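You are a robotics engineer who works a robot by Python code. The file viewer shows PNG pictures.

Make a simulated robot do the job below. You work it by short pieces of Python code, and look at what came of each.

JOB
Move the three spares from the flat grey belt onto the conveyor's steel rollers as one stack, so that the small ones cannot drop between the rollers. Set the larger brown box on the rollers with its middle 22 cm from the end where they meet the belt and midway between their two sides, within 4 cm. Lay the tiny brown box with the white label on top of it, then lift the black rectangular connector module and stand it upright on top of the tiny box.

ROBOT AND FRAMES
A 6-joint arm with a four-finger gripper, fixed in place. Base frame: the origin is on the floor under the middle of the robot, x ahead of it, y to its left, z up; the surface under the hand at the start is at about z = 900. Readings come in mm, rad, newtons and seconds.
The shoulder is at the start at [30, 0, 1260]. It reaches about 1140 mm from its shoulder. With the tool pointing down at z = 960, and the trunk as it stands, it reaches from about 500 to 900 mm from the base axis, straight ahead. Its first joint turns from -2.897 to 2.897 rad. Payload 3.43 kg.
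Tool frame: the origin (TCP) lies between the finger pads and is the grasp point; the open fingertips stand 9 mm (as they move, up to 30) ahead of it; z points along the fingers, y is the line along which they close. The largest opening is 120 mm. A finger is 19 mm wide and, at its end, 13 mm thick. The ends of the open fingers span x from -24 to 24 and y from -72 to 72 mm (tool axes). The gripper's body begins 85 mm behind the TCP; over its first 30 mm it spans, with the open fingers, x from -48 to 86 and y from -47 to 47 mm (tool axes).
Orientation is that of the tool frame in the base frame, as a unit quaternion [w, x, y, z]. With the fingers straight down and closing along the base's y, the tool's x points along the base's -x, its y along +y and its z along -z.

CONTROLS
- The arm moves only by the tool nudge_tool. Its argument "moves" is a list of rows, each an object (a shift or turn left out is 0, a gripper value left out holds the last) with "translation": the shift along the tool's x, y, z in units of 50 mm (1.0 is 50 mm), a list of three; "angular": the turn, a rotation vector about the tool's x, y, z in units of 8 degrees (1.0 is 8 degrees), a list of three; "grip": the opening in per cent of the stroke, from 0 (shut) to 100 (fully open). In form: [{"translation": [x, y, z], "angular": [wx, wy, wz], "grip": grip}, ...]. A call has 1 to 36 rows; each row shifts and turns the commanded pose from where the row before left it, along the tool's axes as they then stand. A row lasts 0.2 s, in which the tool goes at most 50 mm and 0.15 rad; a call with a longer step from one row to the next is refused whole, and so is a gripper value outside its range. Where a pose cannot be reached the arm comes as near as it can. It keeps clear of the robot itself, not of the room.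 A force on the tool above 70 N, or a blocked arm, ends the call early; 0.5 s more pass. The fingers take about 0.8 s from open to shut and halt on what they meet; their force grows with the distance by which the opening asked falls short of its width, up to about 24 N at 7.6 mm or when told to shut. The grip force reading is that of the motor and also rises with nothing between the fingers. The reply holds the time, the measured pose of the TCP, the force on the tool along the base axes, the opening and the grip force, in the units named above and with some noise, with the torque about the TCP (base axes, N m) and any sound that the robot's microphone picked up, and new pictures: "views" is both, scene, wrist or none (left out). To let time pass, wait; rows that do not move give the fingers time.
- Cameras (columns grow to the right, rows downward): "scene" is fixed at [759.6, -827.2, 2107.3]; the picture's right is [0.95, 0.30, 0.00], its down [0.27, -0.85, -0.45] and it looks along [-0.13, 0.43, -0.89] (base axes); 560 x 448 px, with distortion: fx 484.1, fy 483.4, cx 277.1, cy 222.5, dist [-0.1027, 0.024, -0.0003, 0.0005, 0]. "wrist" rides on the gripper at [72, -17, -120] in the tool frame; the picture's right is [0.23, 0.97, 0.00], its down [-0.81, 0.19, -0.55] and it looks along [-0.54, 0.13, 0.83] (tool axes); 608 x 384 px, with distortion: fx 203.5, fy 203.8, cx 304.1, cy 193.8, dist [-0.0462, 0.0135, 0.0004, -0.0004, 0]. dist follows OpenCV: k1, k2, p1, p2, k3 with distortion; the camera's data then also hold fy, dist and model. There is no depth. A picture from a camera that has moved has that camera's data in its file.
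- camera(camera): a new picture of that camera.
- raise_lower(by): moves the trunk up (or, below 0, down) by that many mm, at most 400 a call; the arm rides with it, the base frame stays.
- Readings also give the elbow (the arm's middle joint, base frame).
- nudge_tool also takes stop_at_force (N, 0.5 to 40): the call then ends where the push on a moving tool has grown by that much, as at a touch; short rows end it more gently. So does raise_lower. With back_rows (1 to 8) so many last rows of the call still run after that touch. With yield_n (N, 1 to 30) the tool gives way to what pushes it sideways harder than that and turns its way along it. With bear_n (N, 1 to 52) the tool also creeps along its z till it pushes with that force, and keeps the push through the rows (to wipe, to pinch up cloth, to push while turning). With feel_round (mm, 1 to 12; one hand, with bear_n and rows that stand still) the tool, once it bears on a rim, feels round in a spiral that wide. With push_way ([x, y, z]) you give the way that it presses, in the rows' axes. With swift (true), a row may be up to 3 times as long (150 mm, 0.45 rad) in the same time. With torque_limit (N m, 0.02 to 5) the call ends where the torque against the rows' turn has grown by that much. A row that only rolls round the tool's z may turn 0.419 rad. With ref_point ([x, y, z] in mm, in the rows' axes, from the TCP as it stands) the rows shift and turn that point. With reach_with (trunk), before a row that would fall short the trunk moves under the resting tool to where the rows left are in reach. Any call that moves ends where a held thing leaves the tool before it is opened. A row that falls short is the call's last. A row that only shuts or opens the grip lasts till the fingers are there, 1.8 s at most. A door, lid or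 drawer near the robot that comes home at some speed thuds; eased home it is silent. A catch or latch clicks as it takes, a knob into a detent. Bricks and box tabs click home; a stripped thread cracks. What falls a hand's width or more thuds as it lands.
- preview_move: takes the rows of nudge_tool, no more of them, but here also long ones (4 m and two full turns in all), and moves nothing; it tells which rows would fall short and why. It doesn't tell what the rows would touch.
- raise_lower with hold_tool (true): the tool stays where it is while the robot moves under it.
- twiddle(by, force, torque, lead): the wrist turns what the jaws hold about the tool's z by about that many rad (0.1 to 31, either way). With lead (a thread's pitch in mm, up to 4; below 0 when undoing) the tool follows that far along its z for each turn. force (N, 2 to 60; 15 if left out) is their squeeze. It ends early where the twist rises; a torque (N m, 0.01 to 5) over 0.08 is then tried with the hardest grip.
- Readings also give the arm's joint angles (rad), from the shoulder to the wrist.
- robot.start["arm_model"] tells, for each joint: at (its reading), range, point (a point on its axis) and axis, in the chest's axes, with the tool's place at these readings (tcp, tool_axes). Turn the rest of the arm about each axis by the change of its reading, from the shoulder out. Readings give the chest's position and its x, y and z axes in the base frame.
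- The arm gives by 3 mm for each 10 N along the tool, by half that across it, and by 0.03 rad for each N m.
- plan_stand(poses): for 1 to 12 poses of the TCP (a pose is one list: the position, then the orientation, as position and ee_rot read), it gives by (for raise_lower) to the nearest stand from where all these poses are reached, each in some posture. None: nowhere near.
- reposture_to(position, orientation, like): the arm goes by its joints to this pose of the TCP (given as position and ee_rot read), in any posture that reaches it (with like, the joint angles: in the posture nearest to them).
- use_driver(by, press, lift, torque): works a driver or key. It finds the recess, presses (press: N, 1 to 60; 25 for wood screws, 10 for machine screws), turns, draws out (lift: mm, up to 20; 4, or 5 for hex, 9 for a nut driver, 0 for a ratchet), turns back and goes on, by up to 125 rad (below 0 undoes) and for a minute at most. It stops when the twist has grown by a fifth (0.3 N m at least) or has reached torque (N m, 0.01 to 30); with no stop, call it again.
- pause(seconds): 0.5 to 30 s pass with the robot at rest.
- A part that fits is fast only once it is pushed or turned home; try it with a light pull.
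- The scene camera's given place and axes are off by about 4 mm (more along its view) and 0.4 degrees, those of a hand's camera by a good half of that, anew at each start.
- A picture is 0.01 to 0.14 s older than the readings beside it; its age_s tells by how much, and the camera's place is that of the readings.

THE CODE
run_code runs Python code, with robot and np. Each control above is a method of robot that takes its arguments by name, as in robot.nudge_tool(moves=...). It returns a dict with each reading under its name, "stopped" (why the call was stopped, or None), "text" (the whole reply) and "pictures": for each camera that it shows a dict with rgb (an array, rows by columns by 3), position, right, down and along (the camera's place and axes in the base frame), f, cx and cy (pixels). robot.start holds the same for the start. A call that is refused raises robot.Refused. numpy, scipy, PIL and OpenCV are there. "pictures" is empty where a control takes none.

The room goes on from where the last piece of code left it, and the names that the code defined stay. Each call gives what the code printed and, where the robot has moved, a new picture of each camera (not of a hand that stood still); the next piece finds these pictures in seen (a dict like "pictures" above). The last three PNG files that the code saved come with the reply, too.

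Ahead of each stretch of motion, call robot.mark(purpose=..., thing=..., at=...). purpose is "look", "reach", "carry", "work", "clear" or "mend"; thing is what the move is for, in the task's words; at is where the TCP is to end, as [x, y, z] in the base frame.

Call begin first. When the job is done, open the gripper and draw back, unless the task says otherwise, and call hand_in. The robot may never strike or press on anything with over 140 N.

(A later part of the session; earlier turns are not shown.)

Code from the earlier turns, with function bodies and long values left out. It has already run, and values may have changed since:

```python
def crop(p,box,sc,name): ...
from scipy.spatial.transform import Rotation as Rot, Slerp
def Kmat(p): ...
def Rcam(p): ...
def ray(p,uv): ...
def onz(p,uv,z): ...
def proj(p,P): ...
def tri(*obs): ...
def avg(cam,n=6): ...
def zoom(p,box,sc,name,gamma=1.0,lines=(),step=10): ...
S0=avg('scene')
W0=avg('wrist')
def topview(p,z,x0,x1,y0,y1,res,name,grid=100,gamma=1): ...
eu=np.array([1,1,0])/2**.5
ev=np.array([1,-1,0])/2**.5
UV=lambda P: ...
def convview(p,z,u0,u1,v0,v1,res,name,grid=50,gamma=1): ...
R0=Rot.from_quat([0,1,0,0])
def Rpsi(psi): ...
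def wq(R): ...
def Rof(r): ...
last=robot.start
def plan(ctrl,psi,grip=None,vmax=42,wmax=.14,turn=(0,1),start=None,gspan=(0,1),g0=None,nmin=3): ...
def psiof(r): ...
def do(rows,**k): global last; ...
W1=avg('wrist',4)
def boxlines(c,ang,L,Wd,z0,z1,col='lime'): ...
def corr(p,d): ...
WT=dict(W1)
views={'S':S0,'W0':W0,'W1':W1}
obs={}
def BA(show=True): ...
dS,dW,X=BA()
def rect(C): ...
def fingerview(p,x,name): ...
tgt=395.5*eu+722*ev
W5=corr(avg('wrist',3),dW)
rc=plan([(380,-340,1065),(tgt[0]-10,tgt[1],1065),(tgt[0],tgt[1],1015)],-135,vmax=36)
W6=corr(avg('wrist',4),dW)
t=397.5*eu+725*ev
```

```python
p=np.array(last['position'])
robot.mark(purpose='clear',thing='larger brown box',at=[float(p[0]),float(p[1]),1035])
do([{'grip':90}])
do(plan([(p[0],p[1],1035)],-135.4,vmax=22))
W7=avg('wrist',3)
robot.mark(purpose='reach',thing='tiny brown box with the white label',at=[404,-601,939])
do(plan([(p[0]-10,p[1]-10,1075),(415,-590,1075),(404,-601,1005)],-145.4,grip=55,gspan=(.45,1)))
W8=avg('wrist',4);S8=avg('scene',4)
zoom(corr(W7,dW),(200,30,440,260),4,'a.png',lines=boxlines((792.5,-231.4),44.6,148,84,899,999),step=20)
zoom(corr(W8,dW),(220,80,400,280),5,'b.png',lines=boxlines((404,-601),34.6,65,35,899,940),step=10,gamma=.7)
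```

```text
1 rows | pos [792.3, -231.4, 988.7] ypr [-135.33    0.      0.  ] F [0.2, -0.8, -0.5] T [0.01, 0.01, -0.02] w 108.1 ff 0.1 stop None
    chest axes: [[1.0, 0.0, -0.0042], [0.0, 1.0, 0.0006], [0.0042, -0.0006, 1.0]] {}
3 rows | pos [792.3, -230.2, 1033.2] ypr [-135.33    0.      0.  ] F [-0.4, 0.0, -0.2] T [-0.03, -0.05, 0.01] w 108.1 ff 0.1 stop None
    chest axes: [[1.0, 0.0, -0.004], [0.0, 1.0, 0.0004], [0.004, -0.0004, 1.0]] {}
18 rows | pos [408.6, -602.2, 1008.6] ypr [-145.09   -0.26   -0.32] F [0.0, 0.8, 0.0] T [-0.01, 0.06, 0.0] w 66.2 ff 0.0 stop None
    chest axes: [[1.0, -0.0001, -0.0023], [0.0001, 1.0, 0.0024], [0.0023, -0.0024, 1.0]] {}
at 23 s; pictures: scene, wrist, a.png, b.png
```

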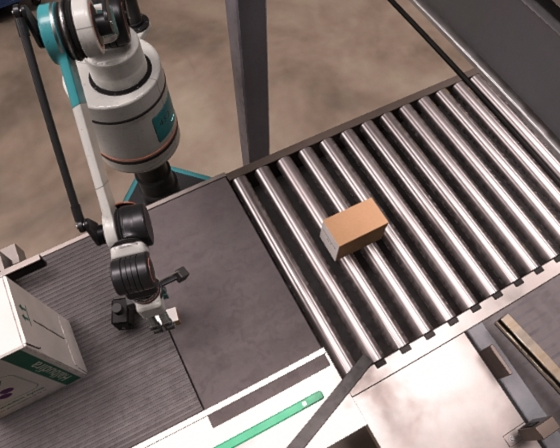

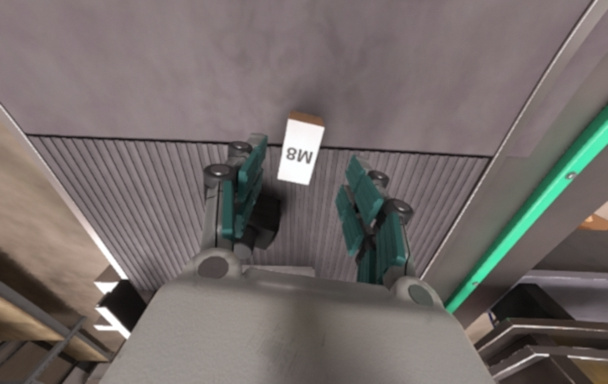

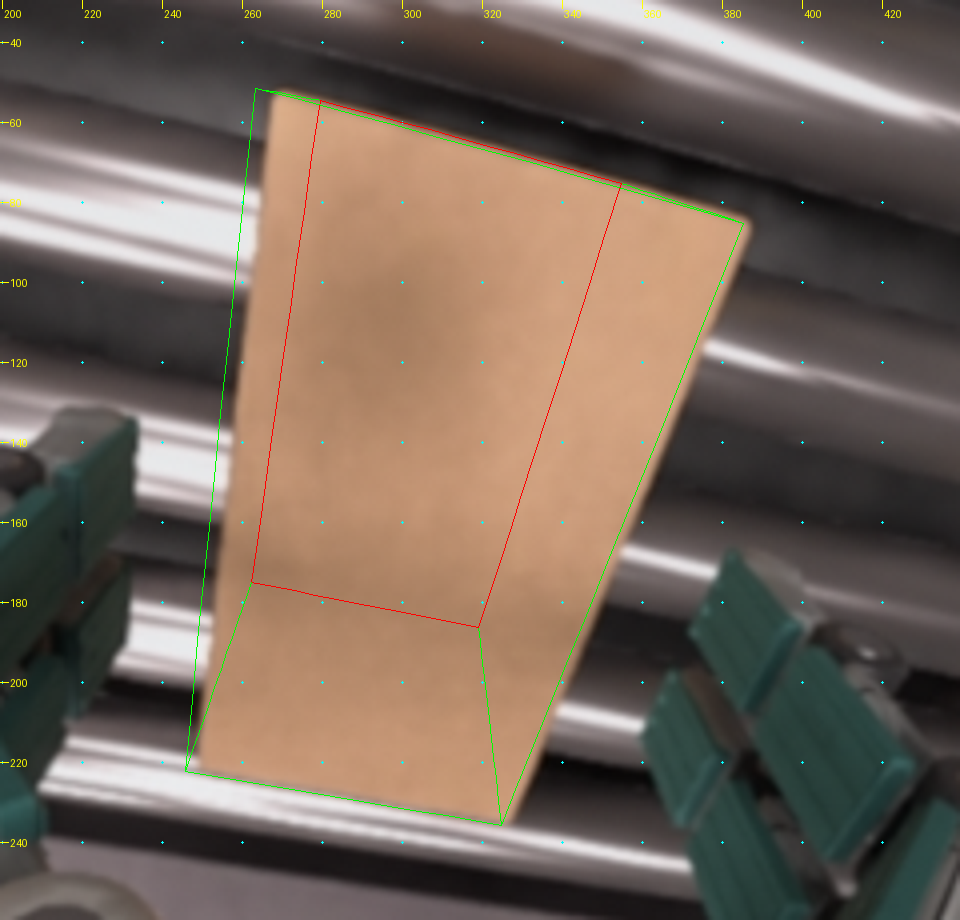

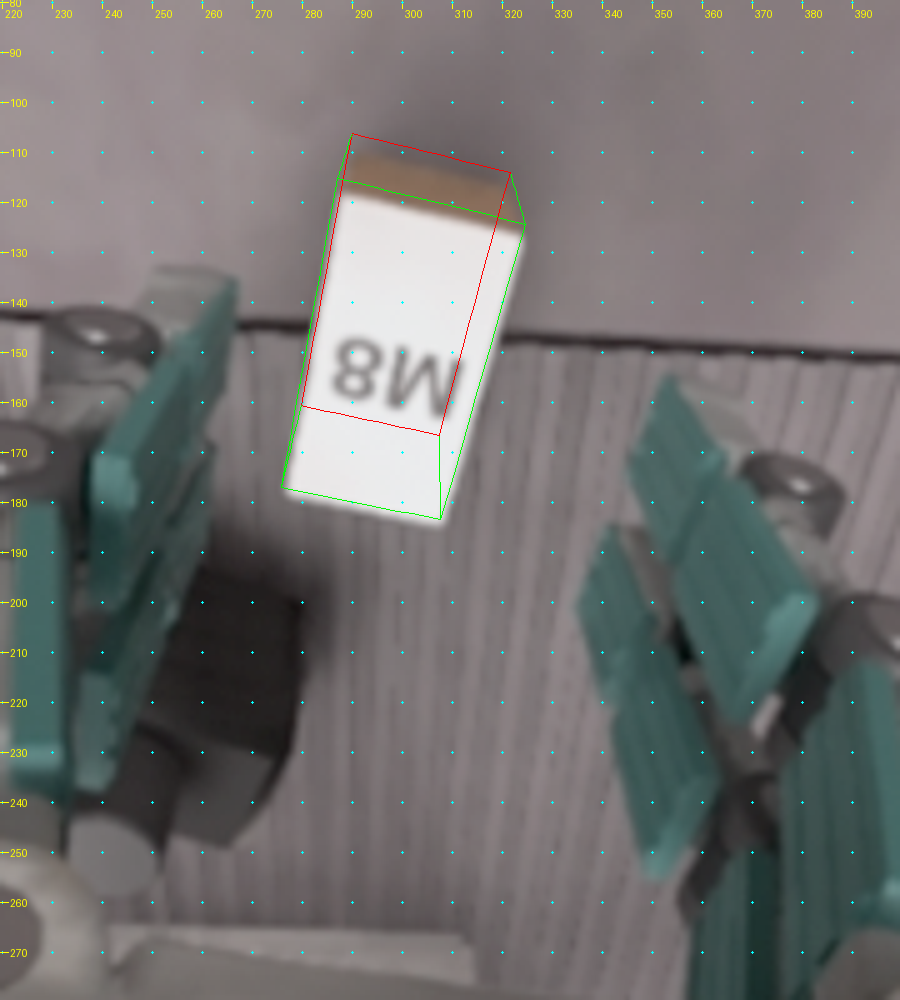

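```python
def pose_from(w):
    Rc=Rcam(corr(w,np.zeros(6)));Rw=Rcam(corr(WT,np.zeros(6)))
    R=Rot.from_matrix(Rc.T@Rw);return w['position']-R.apply(WT['position']),R
def ypr(R):return (R*R0.inv()).as_euler('ZYX',degrees=True)
for w in(W0,W1,W7,W8,seen['wrist']):
    p,R=pose_from(w);print(p,ypr(R))
views['W8']=W8
for i,uv in zip((1,2,3,0),[(287.8,117.7),(324.3,126.5),(308.2,184.7),(276.3,178.7)]):obs['tiny%d'%i]['W8']=uv
obs['gland']['W8']=(242.2,251)
obs['seam']['W8']=(26,134.5)
dS,dW,X=BA()
rect([X['tiny%d'%i] for i in range(4)])
rect([onz(corr(W7,dW),uv,999) for uv in[(267.5,51.5),(387.7,84.7),(327,236),(249,222.3)]])
```

```text
[ 164.7 -328.  1239.8] [0. 0. 0.]
[ 342.26 -352.9  1077.82] [-72.13   0.15  -0.29]
[ 794.44 -232.49 1034.22] [-135.37   -0.18   -0.02]
[ 409.55 -604.33 1009.03] [-145.24   -0.31   -0.17]
[ 409.55 -604.33 1009.03] [-145.24   -0.31   -0.17]
scene [ 2.4   1.01 -3.47  0.4  -0.25 -0.02] wrist [ 1.65 -1.88 -2.63  0.08  0.27 -0.34] tip 0.283838972559664 cost 15.363270165235773
box0 [ 284.96 -297.57  996.13] [ -8.92 411.91] [0.5, 0.4, 0.2]
box1 [ 365.18 -271.66  996.95] [ 66.13 450.31] [0.3, 0.2, 0.0]
box2 [ 410.04 -414.5   997.9 ] [ -3.15 583.03] [0.3, 0.3, 0.3]
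box3 [ 329.35 -439.65  997.82] [-77.99 543.77] [0.1, 0.1, 0.1]
seam [ 168.26 -375.43  896.85] [-146.49  384.45] [0.9, 0.3, 0.4, 0.3]
beltc [ 397.93 -150.87  897.27] [174.69 388.06] [0.4, 0.3]
gland [ 297.81 -627.69  984.78] [-233.26  654.43] [0.8, 0.4, 0.4]
tiny0 [ 365.97 -606.5   938.41] [-170.08  687.64] [0.2, 0.1, 0.1]
tiny1 [ 420.   -569.76  938.52] [-105.9   699.86] [0.2, 0.4, 0.1]
tiny2 [ 439.68 -597.93  940.18] [-111.9   733.69] [0.2, 0.2, 0.1]
tiny3 [ 386.8  -634.79  940.48] [-175.36  722.38] [0.1, 0.8, 0.4]
b2 [ 944.11 -545.98  900.07] [ 281.52 1053.66] [0.3, 0.3]
b3 [ 997.49 -491.84  900.19] [ 357.55 1053.12] [0.1, 0.1]
b4 [1051.37 -438.66  899.02] [ 433.25 1053.61] [0.1, 0.1]
b5 [1105.16 -385.45  897.75] [ 508.91 1054.02] [0.2, 0.1]
centre [ 403.11 -602.24  939.4 ] sides 64.9 34.8 ang [ 34.55 -54.34]
centre [ 794.68 -232.41  999.  ] sides 83.1 148.0 ang [ -45.68 -135.32]
at 23 s; pictures: none, as the robot has not moved
```

```python
do(plan([(403,-601.5,980),(403,-601.5,940)],-145.1,vmax=18))
print(pose_from(robot.camera(camera='wrist')['pictures']['wrist'])[0])
if np.linalg.norm(np.array(last['position'])-[403,-602,940])<4.5 and abs(last['contact_force'][2])<3:
    do([{'grip':33},{'grip':24}])
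W9=corr(avg('wrist',3),dW)
b=fingerview(W9,24,'b.png')
```

```text
5 rows | pos [401.8, -603.6, 940.0] ypr [-145.2     0.15    0.29] F [-0.3, -0.2, -0.2] T [0.03, 0.02, -0.03] w 66.2 ff 0.0 stop None
    chest axes: [[1.0, 0.0, -0.0023], [0.0, 1.0, 0.0025], [0.0023, -0.0025, 1.0]] {}
[ 402.68 -602.71  940.22]
2 rows | pos [401.7, -603.3, 940.4] ypr [-145.09    0.04    0.25] F [0.3, 1.5, 0.0] T [0.03, 0.01, 0.02] w 34.7 ff 18.9 stop None
    chest axes: [[1.0, 0.0, -0.0023], [0.0, 1.0, 0.0026], [0.0023, -0.0026, 1.0]] {}
at 26 s; pictures: scene, wrist, b.png
```

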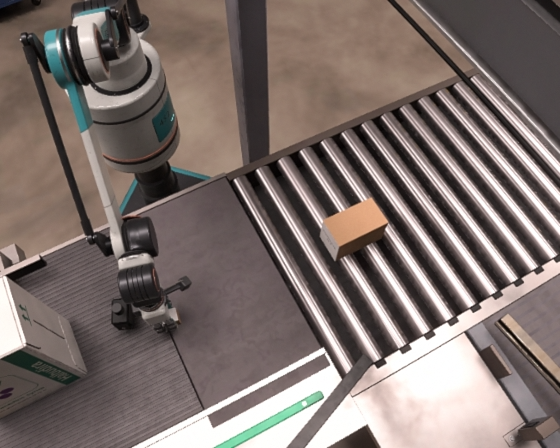

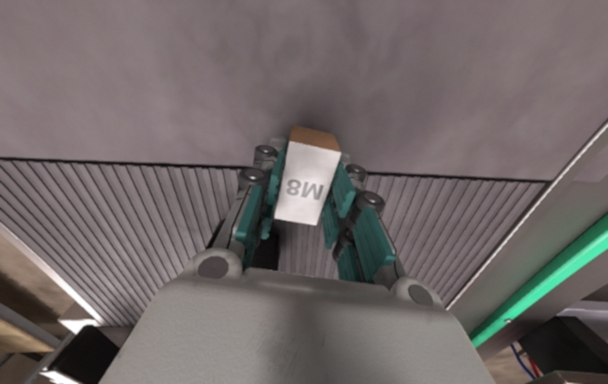

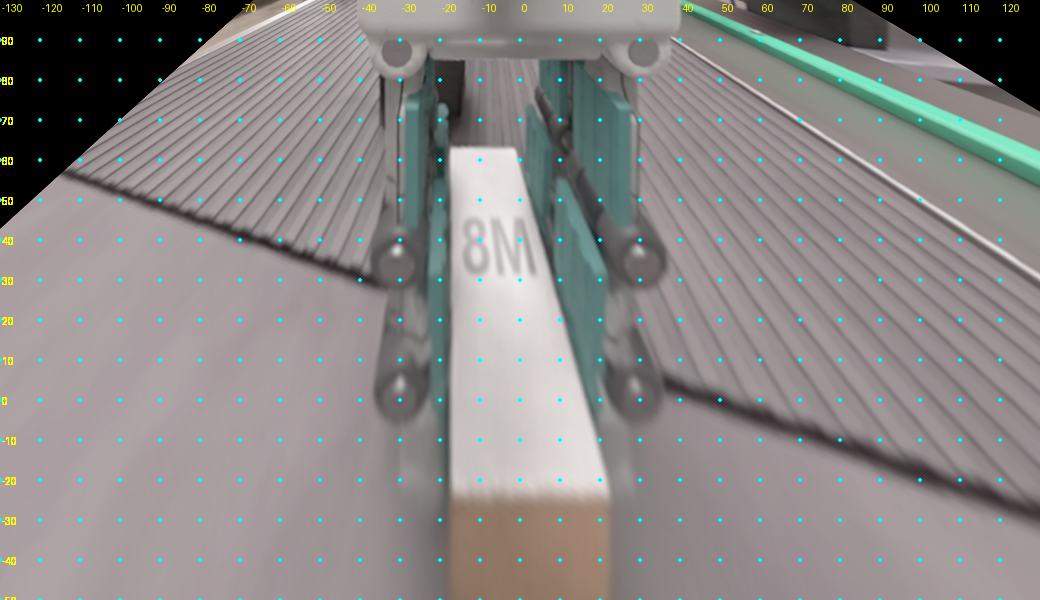

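```python
robot.mark(purpose='carry',thing='tiny brown box with the white label',at=[793.5,-232,1040])
p=np.array(last['position'])
do(plan([(p[0]+3,p[1]+3,1100),(785,-240,1125),(791.5,-231,1060)],-135.2,vmax=38))
W10=avg('wrist',3)
zoom(corr(W10,dW),(200,30,440,260),4,'a.png',lines=boxlines((793.5,-232),44.6,148,84,899,999),step=20)
```

```text
22 rows | pos [791.6, -233.5, 1059.7] ypr [-135.48   -0.04    0.11] F [-1.3, 1.5, -2.9] T [-0.04, -0.03, -0.01] w 34.7 ff 19.2 stop None
    chest axes: [[1.0, 0.0001, -0.0045], [-0.0001, 1.0, 0.0006], [0.0045, -0.0006, 1.0]] {}
at 31 s; pictures: scene, wrist, a.png
```

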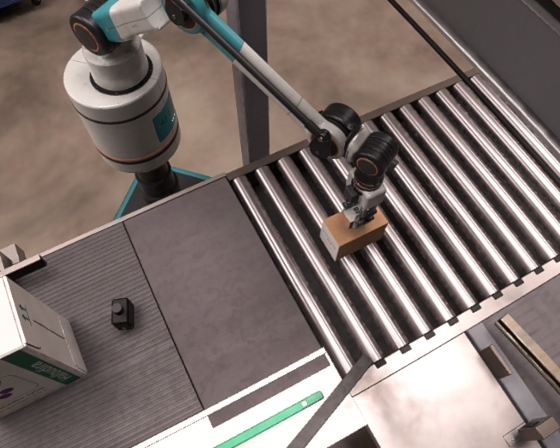

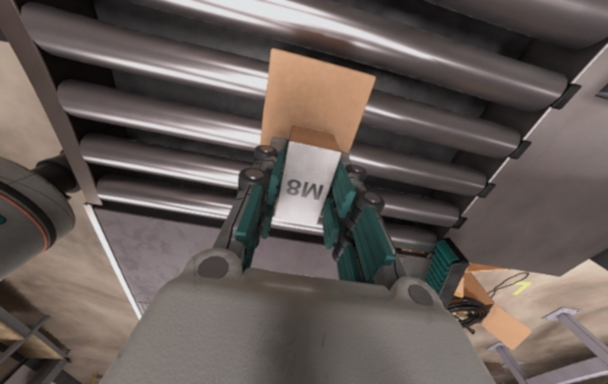

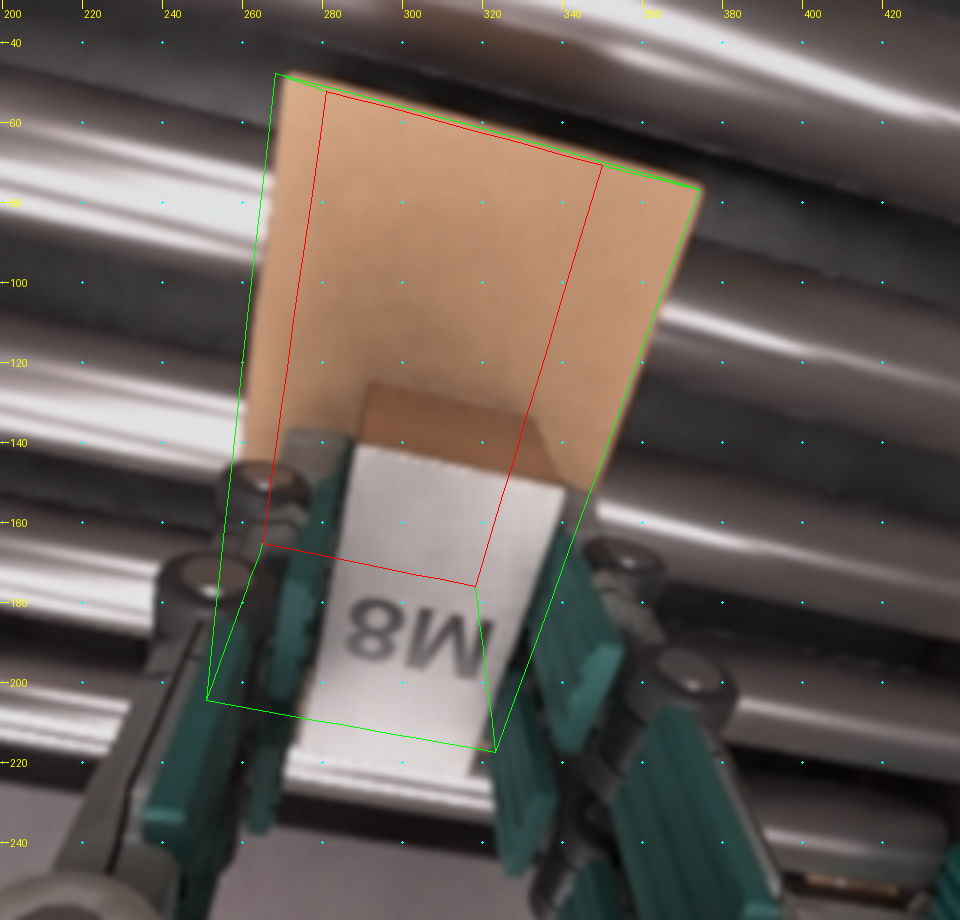

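```python
do(plan([(792.5,-233,1048),(792.5,-233,1034)],-135.3,vmax=3.5),stop_at_force=4)
W11=avg('wrist',3)
zoom(W9,(250,110,370,240),7,'a.png');zoom(W11,(250,110,370,240),7,'b.png')
```

```text
10 rows | pos [791.0, -230.6, 1040.0] ypr [-135.08    0.06    0.15] F [-0.1, -0.3, -2.7] T [-0.01, -0.02, -0.03] w 34.7 ff 18.7 stop stopped in row 9: the force on the tool changed by as much as was asked; the commanded pose now lies on the row's line, as far along as the tool got
    stopped in row 9: the force on the tool changed by as much as was asked; the commanded pose now lies on the row's line, as far along as the tool got {}
at 33 s; pictures: scene, wrist, a.png, b.png
```

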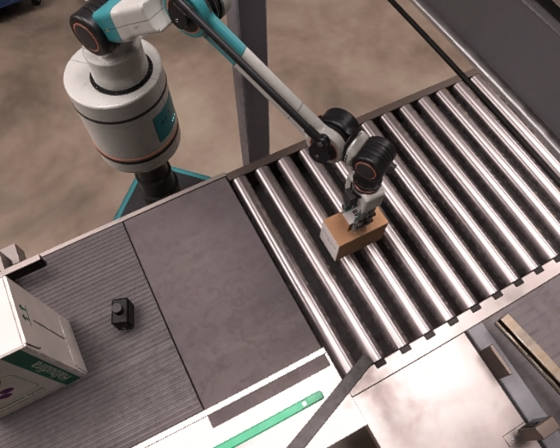

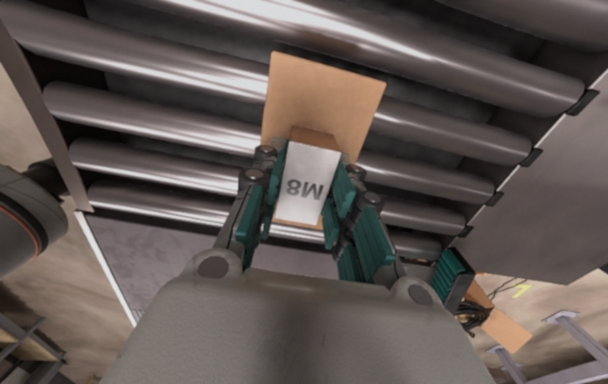

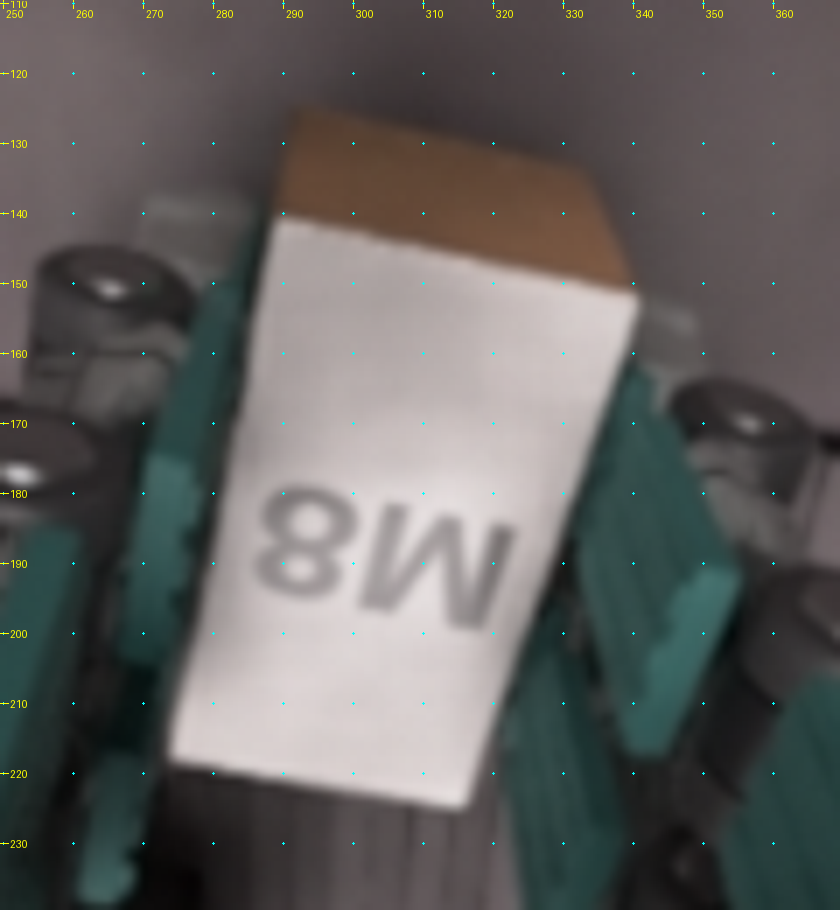

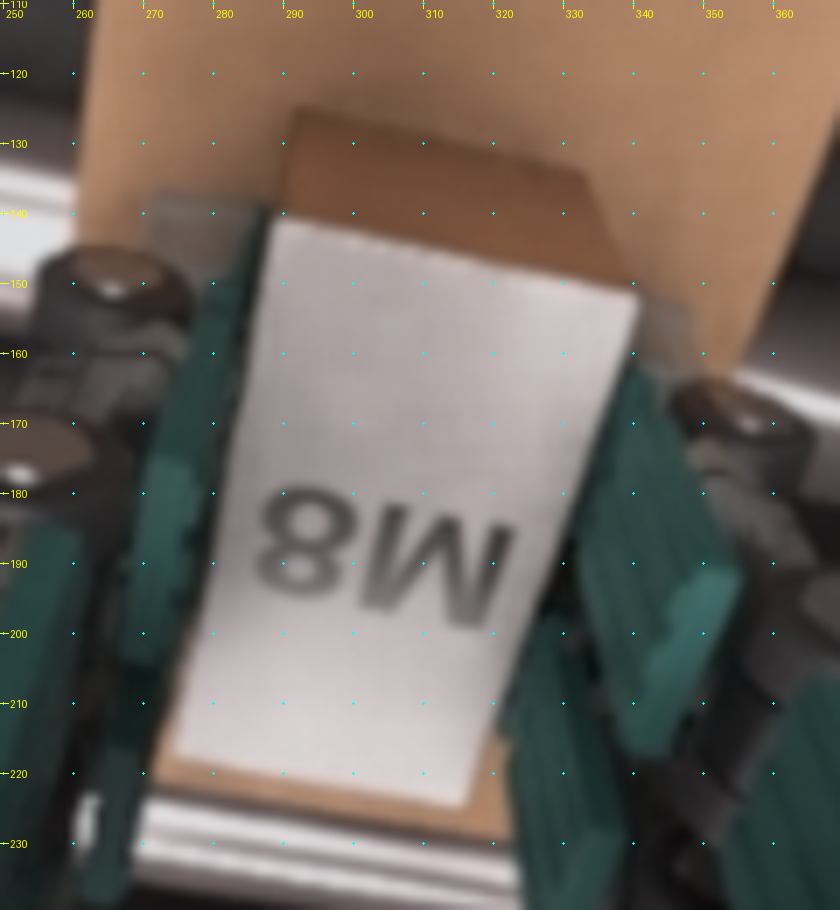

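```python
Sc=corr(S0,dS)
M=np.array([onz(Sc,uv,963) for uv in[(111.3,298.6),(127.8,297),(127.3,322),(110.8,323.2)]]);rect(M)
m=(M.mean(0)+X['gland'])/2;print(m)
p=np.array(last['position'])
robot.mark(purpose='clear',thing='tiny brown box with the white label',at=[float(p[0]),float(p[1]),1090])
do([{'grip':58}])
do(plan([(p[0],p[1],1090)],-135.2,vmax=24))
W12=avg('wrist',3)
robot.mark(purpose='reach',thing='black connector module',at=[float(m[0]),float(m[1]),958])
rows=plan([(p[0]-10,p[1]-10,1125),(m[0]+12,m[1]+10,1120),(m[0],m[1],1040)],-66.5,grip=62,gspan=(.45,1))
pv=robot.preview_move(moves=rows)['text'];print(pv)
if 'every row' in pv: do(rows)
W13=avg('wrist',4);S13=avg('scene',4)
zoom(corr(W12,dW),(250,90,370,220),7,'a.png',lines=boxlines((792.5,-232),44.8,65,35,999,1039))
zoom(corr(W13,dW),(240,90,370,220),7,'b.png',lines=boxlines(m,-66.5,63,41,899,963),gamma=.55)
```

```text
centre [ 298.28 -626.11  963.  ] sides 41.1 63.4 ang [ 22.93 -66.25]
[ 298.05 -626.9   973.89]
1 rows | pos [790.2, -230.7, 1039.4] ypr [-135.08   -0.04    0.11] F [-0.4, 0.4, -0.1] T [0.02, 0.05, 0.0] w 69.6 ff 0.0 stop None
    chest axes: [[1.0, 0.0, -0.0043], [0.0, 1.0, 0.0006], [0.0043, -0.0006, 1.0]] {}
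3 rows | pos [791.9, -229.9, 1091.5] ypr [-135.08   -0.04    0.11] F [0.3, 0.5, -0.4] T [-0.02, -0.01, 0.02] w 69.6 ff 0.1 stop None
    chest axes: [[1.0, 0.0, -0.0042], [0.0, 1.0, 0.0006], [0.0042, -0.0006, 1.0]] {}
every row is in reach
21 rows | pos [297.2, -625.1, 1037.8] ypr [-66.84   0.09   0.35] F [0.3, -0.5, 0.2] T [0.05, -0.01, 0.01] w 74.9 ff 0.0 stop None
    chest axes: [[1.0, -0.0001, -0.0017], [0.0001, 1.0, 0.0026], [0.0017, -0.0026, 1.0]] {}
at 39 s; pictures: scene, wrist, a.png, b.png
```

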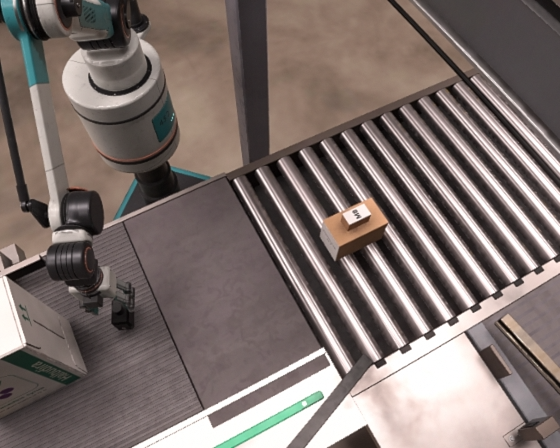

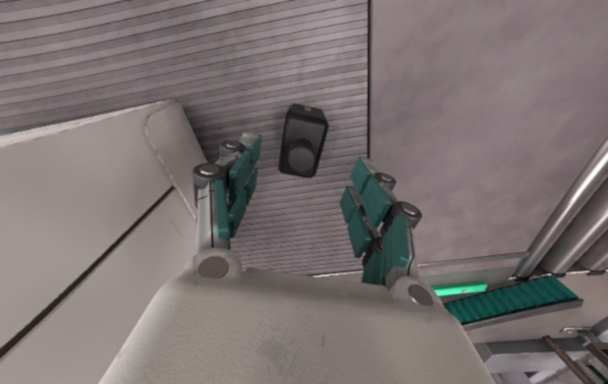

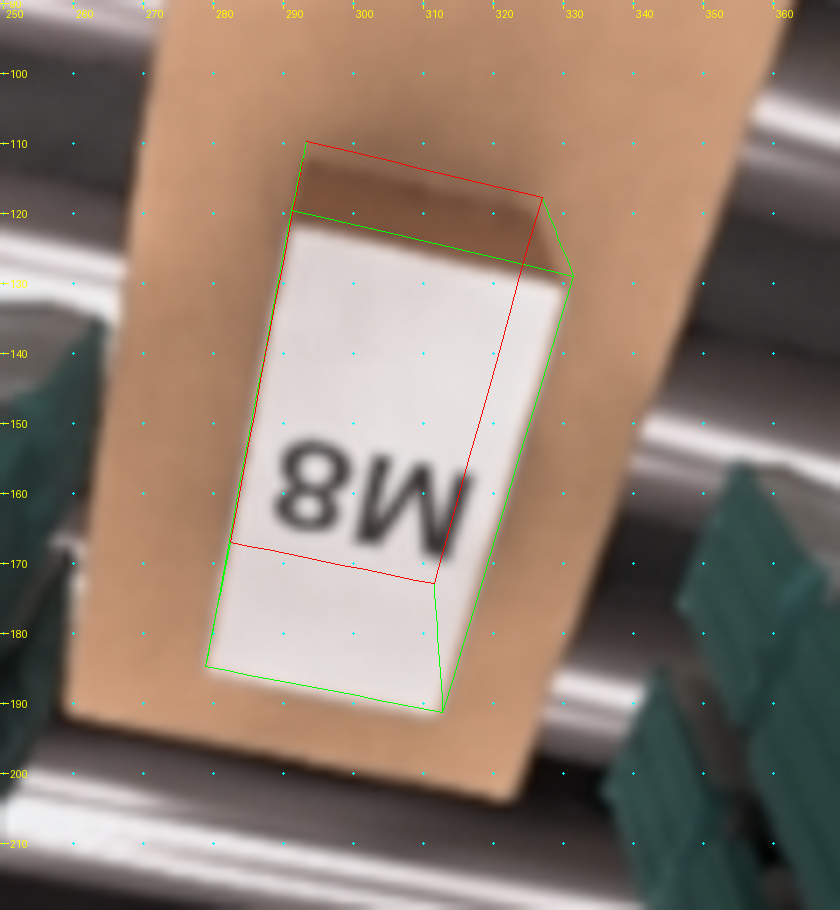

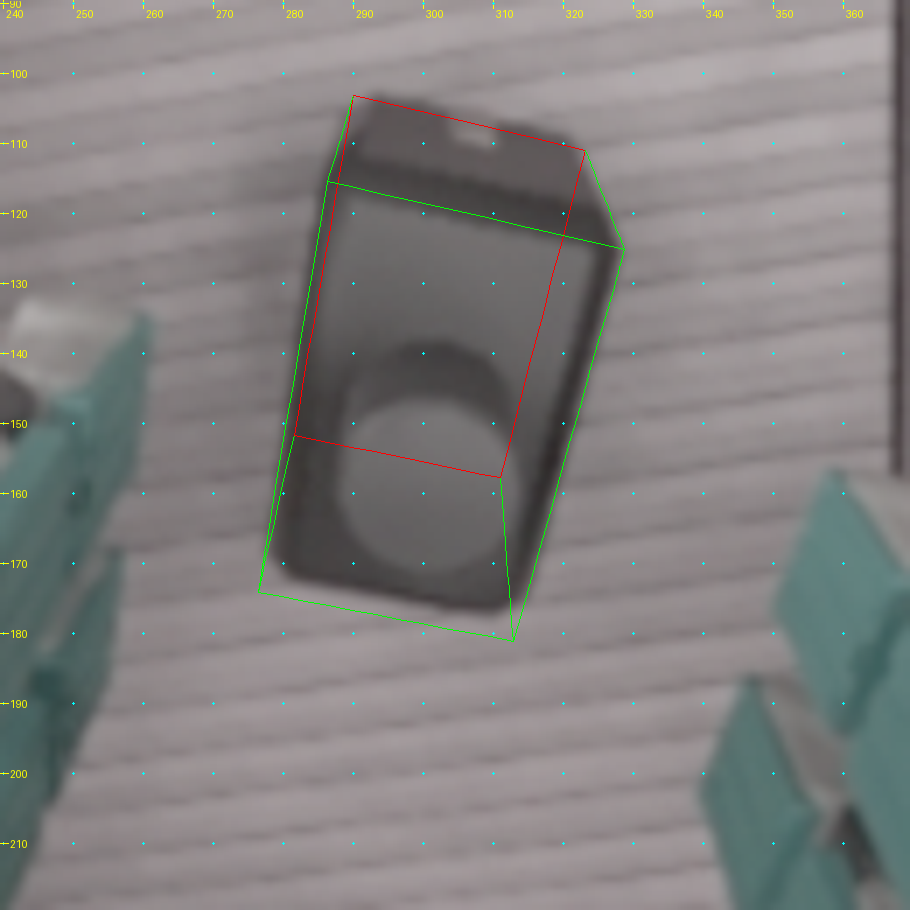

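```python
c=lambda w:corr(w,dW)
print(tri((c(W13),(300.7,159)),(c(W8),(242.2,251)),(c(W0),(141.3,146.5)),(Sc,(116.5,307.3))))
print(onz(c(W13),(300.7,159),984))
for z in(958,963):rect([onz(c(W13),uv,z) for uv in[(287,114.5),(328,123.5),(313,178),(277.7,171.5)]])
T=[onz(c(W12),uv,1039) for uv in[(291,121.8),(330.3,130.8),(312.6,191.8),(278.9,185.6)]];rect(T)
print([UV(onz(c(W13),uv,899)) for uv in[(177,99),(205,158)]])
```

```text
(array([ 297.4, -626.8,  984.7]), [array([-0.7,  0.6]), array([-1.4, -1. ]), array([0.1, 0.5]), array([-0.3,  0.4])])
[ 297.7  -626.23  984.  ]
centre [ 298.08 -626.34  958.  ] sides 40.3 62.0 ang [ 24.08 -66.11]
centre [ 296.97 -624.73  963.  ] sides 39.3 60.5 ang [ 24.08 -66.11]
centre [ 791.53 -232.9  1039.  ] sides 34.6 64.0 ang [ -44.84 -134.99]
[array([-372.23,  590.23,  899.  ]), array([-370.14,  667.63,  899.  ])]
at 39 s; pictures: none, as the robot has not moved
```

```python
pe=(np.array(last['position'])+W13['position']-Rof(last).apply([72,-17,-120]))/2;print(pe)
do(plan([(297.7,-626.3,1005),(297.7,-626.3,955)],-66.2,vmax=20,start=(pe,Rof(last))))
if np.linalg.norm(np.array(last['position'])-[297.7,-626.3,955])<4.5 and abs(last['contact_force'][2])<3:
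    do([{'grip':37.5},{'grip':28.5}])
W14=c(avg('wrist',4))
b=fingerview(W14,24,'b.png');zoom(W14,(250,110,370,240),7,'a.png',gamma=.5)
```

```text
[ 297.92 -624.67 1038.09]
6 rows | pos [296.5, -627.9, 952.8] ypr [-66.33   0.03   0.25] F [-0.6, -1.1, -0.4] T [-0.01, 0.03, -0.01] w 74.9 ff 0.1 stop None
    chest axes: [[1.0, 0.0, -0.0017], [0.0, 1.0, 0.0028], [0.0017, -0.0028, 1.0]] {}
2 rows | pos [296.4, -627.1, 955.1] ypr [-65.92   0.25  -0.03] F [0.8, -0.1, 2.8] T [-0.01, 0.06, 0.03] w 44.1 ff 22.8 stop None
    chest axes: [[1.0, 0.0001, -0.0017], [0.0, 1.0, 0.0024], [0.0017, -0.0024, 1.0]] {}
at 42 s; pictures: scene, wrist, b.png, a.png
```

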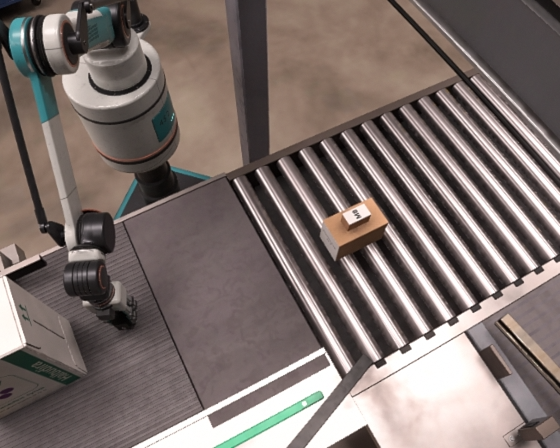

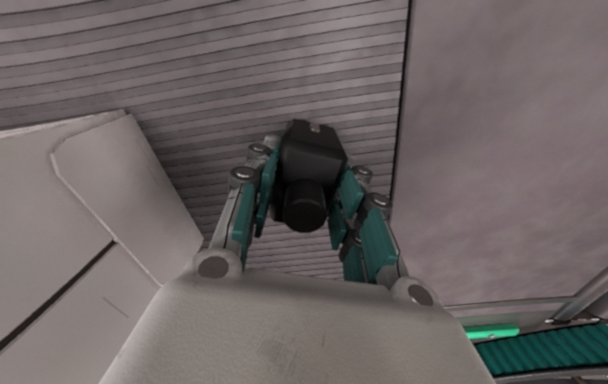

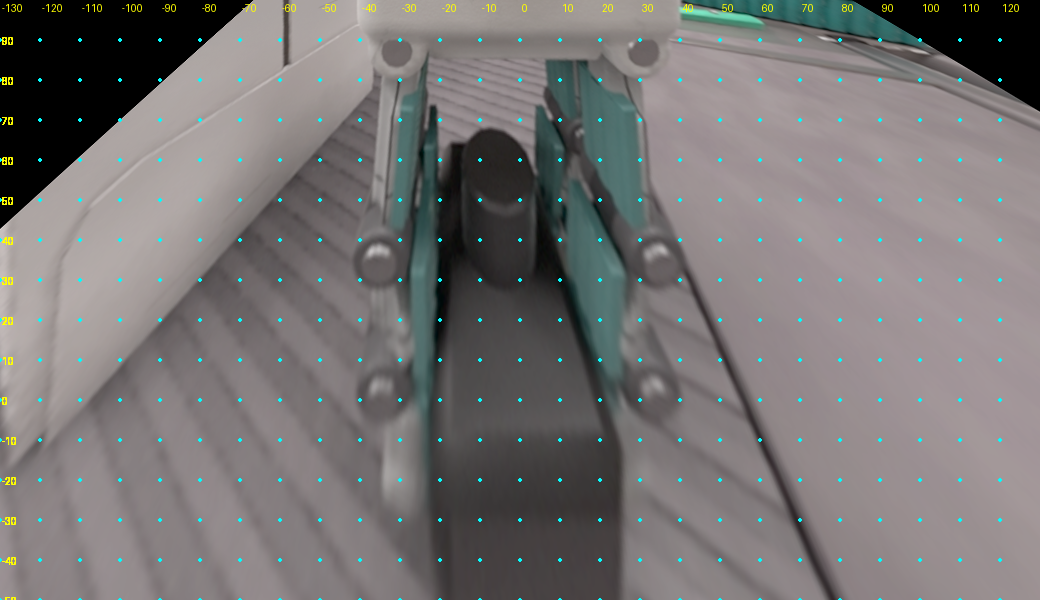

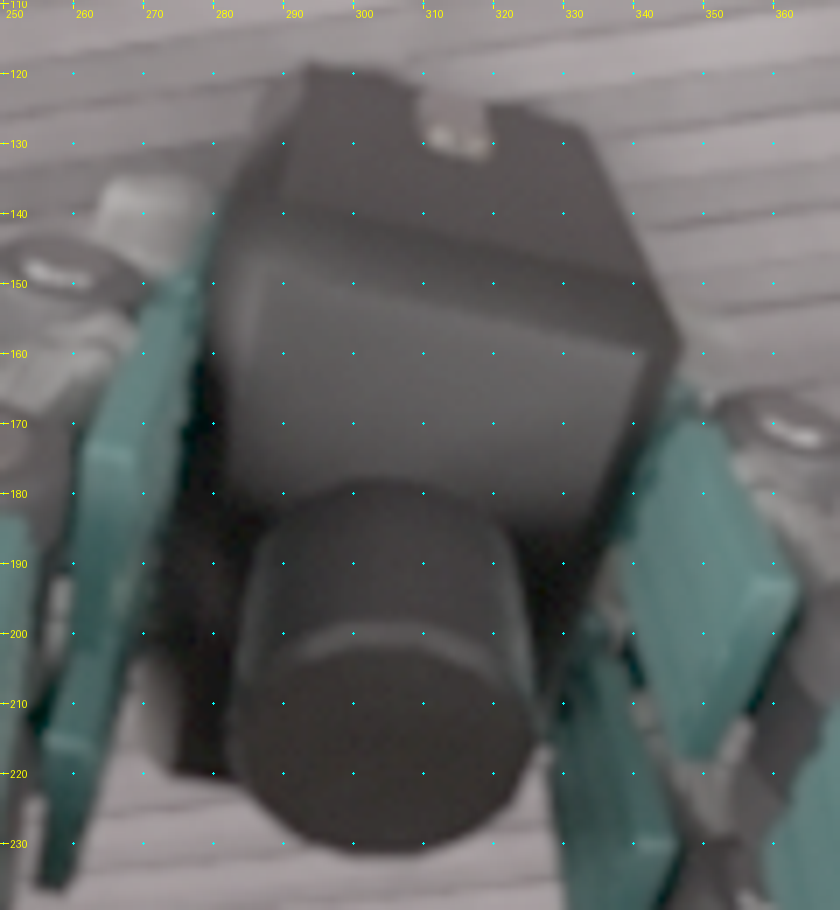

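```python
WTc=corr(WT,dW)
print('gland in tool',onz(WTc,(304.2,215),-30))
print('bottom edge',[onz(WTc,uv,56) for uv in[(292.5,118.5),(333,128)]])
print('tiny in tool');rect([onz(WTc,uv,1) for uv in[(288.8,140.6),(340.8,151.8),(316.3,225),(273.7,218.2)]])
robot.mark(purpose='carry',thing='black connector module',at=[791.5,-232,1095])
p=np.array(last['position'])
rows=plan([(p[0]+5,p[1]+4,1130),(783,-240,1195),(791.5,-232,1120)],-134.8,vmax=38,turn=(.2,.95))
pv=robot.preview_move(moves=rows)['text'];print(pv)
if 'every row' in pv: do(rows)
W15=avg('wrist',4);S15=avg('scene',4)
zoom(c(W15),(250,90,370,240),7,'a.png',gamma=.6,lines=boxlines((791.5,-232.5),45,65,35,999,1039))
```

```text
gland in tool [  1.31  -0.67 -30.  ]
bottom edge [array([ 31.94, -17.82,  56.  ]), array([31.99, 17.82, 56.  ])]
tiny in tool
centre [ 0.   -0.47  1.  ] sides 33.9 63.6 ang [ 89.27 179.75]
every row is in reach
26 rows | pos [794.4, -232.8, 1117.6] ypr [-134.57   -0.26    0.02] F [0.0, -1.0, -0.8] T [-0.02, 0.02, 0.02] w 44.1 ff 23.4 stop None
    chest axes: [[1.0, 0.0001, -0.0043], [-0.0001, 1.0, 0.0006], [0.0043, -0.0006, 1.0]] {}
at 48 s; pictures: scene, wrist, a.png
```

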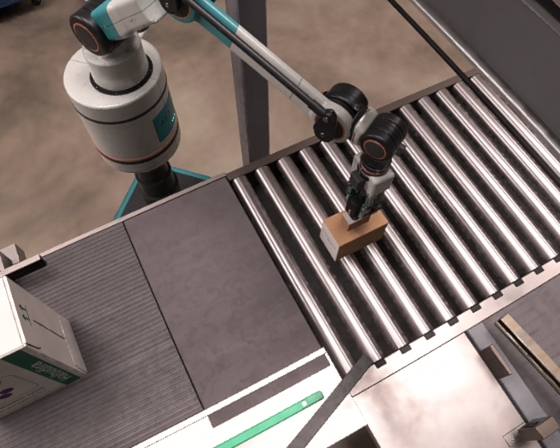

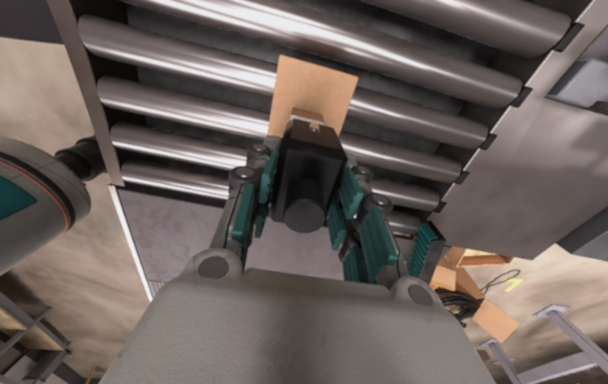

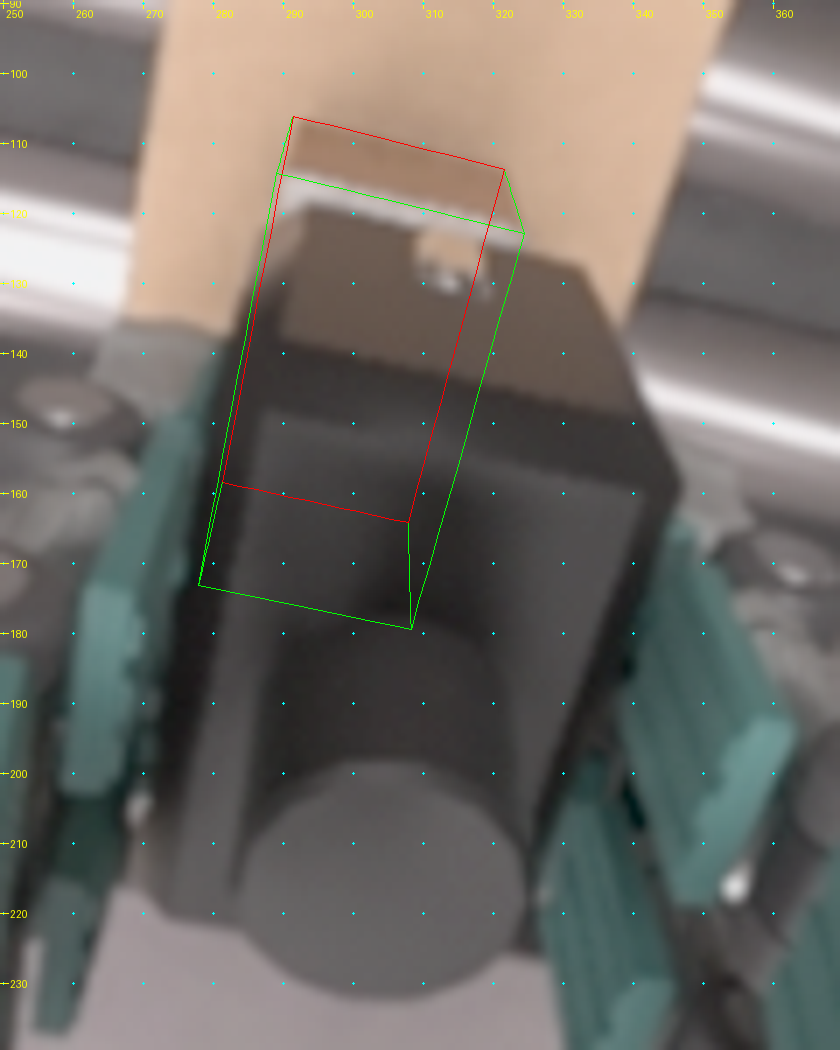

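```python
E=np.array([onz(WTc,uv,79) for uv in[(289.3,114.3),(324,123)]]);print(E)
d=E.mean(0)-[32,0,0]-[1.2,-0.3,0];print('offset in tool',d)
p=np.array(last['position']);t=p+Rof(last).apply(d);print(t)
t[:2]=(t[:2]*2+[791.3,-232])/3
do(plan([(t[0],t[1],1109),(t[0],t[1],1104),(t[0],t[1],1088)],-134.9,vmax=3.2),stop_at_force=3)
W16=avg('wrist',4);S16=avg('scene',4)
zoom(c(W16),(250,90,370,240),7,'a.png',gamma=.6,lines=boxlines((791.5,-232.5),45,65,35,999,1039))
zoom(corr(S16,dS),(310,170,400,270),9,'b.png',gamma=.6)
```

```text
[[ 29.53 -21.55  79.  ]
 [ 29.1   12.54  79.  ]]
offset in tool [-3.89 -4.21 79.  ]
[ 788.45 -232.88 1038.62]
13 rows | pos [787.6, -232.2, 1093.6] ypr [-135.08    0.21    0.09] F [-0.3, 0.0, -1.9] T [-0.01, 0.02, -0.01] w 44.1 ff 22.8 stop stopped in row 12: the force on the tool changed by as much as was asked; the commanded pose now lies on the row's line, as far along as the tool got
    stopped in row 12: the force on the tool changed by as much as was asked; the commanded pose now lies on the row's line, as far along as the tool got {}
at 51 s; pictures: scene, wrist, a.png, b.png
```

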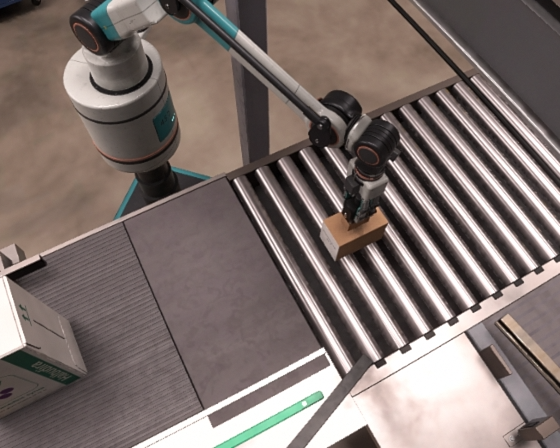

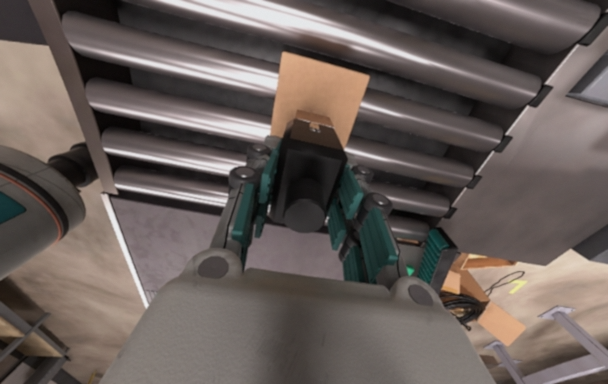

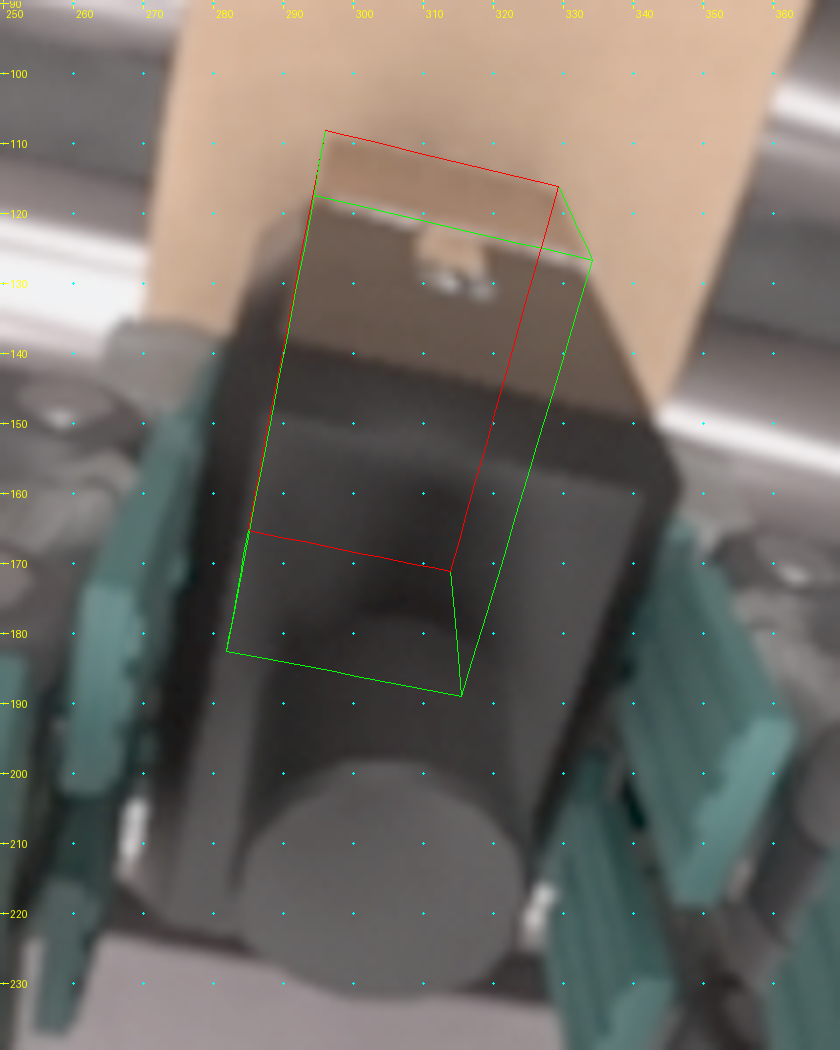

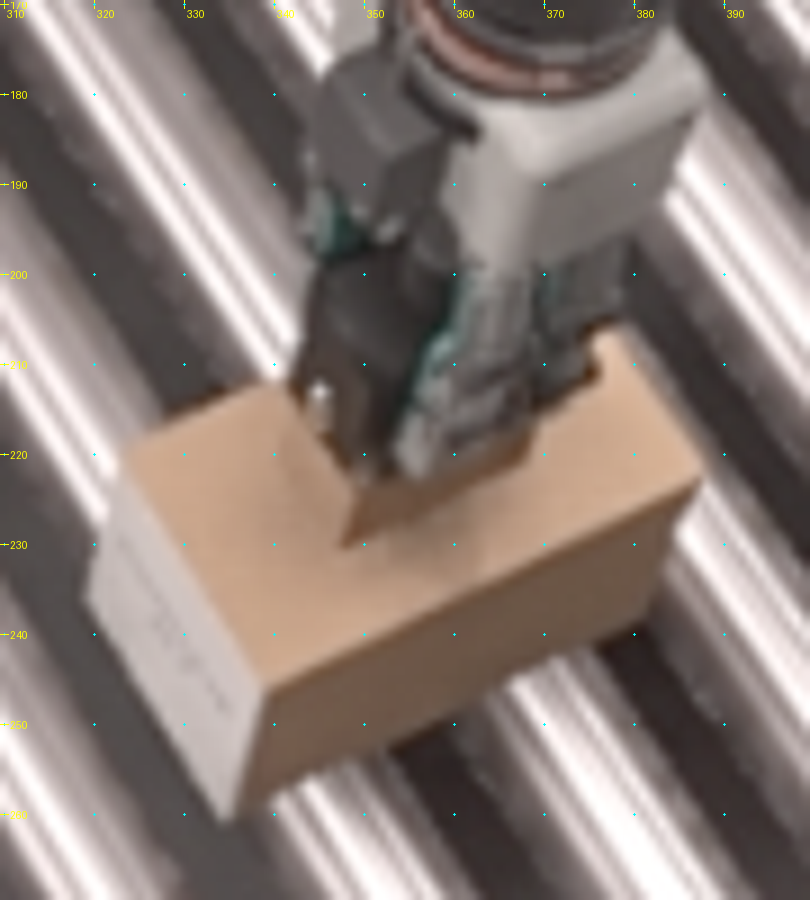

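```python
p=np.array(last['position'])
robot.mark(purpose='clear',thing='black connector module',at=[670,-190,1260])
do([{'grip':43},{'grip':75}])
rows=plan([(p[0],p[1],1170),(p[0],p[1],1245),(670,-190,1260)],-135,vmax=32,grip=100,gspan=(.6,1))
pv=robot.preview_move(moves=rows)['text'];print(pv)
if 'every row' in pv: do(rows)
W17=avg('wrist',4);S17=avg('scene',4)
zoom(corr(S17,dS),(305,170,400,270),9,'b.png',gamma=.6)
B=[onz(corr(S17,dS),uv,999) for uv in[(322.7,220),(387.5,222.3)]];print(UV(np.mean(B,0)))
```

```text
2 rows | pos [789.2, -232.2, 1093.8] ypr [-135.08    0.26   -0.02] F [0.9, 1.1, 0.2] T [0.02, 0.0, 0.0] w 89.4 ff 0.1 stop None
    chest axes: [[1.0, 0.0, -0.0041], [0.0, 1.0, 0.0005], [0.0041, -0.0005, 1.0]] {}
every row is in reach
11 rows | pos [669.3, -187.5, 1258.3] ypr [-134.97   -0.09    0.21] F [0.6, -0.3, 0.6] T [-0.01, 0.03, 0.01] w 119.5 ff 0.1 stop None
    chest axes: [[1.0, 0.0, -0.0032], [0.0, 1.0, 0.0002], [0.0032, -0.0002, 1.0]] {}
[395.58 727.07 999.  ]
at 55 s; pictures: scene, wrist, b.png
```

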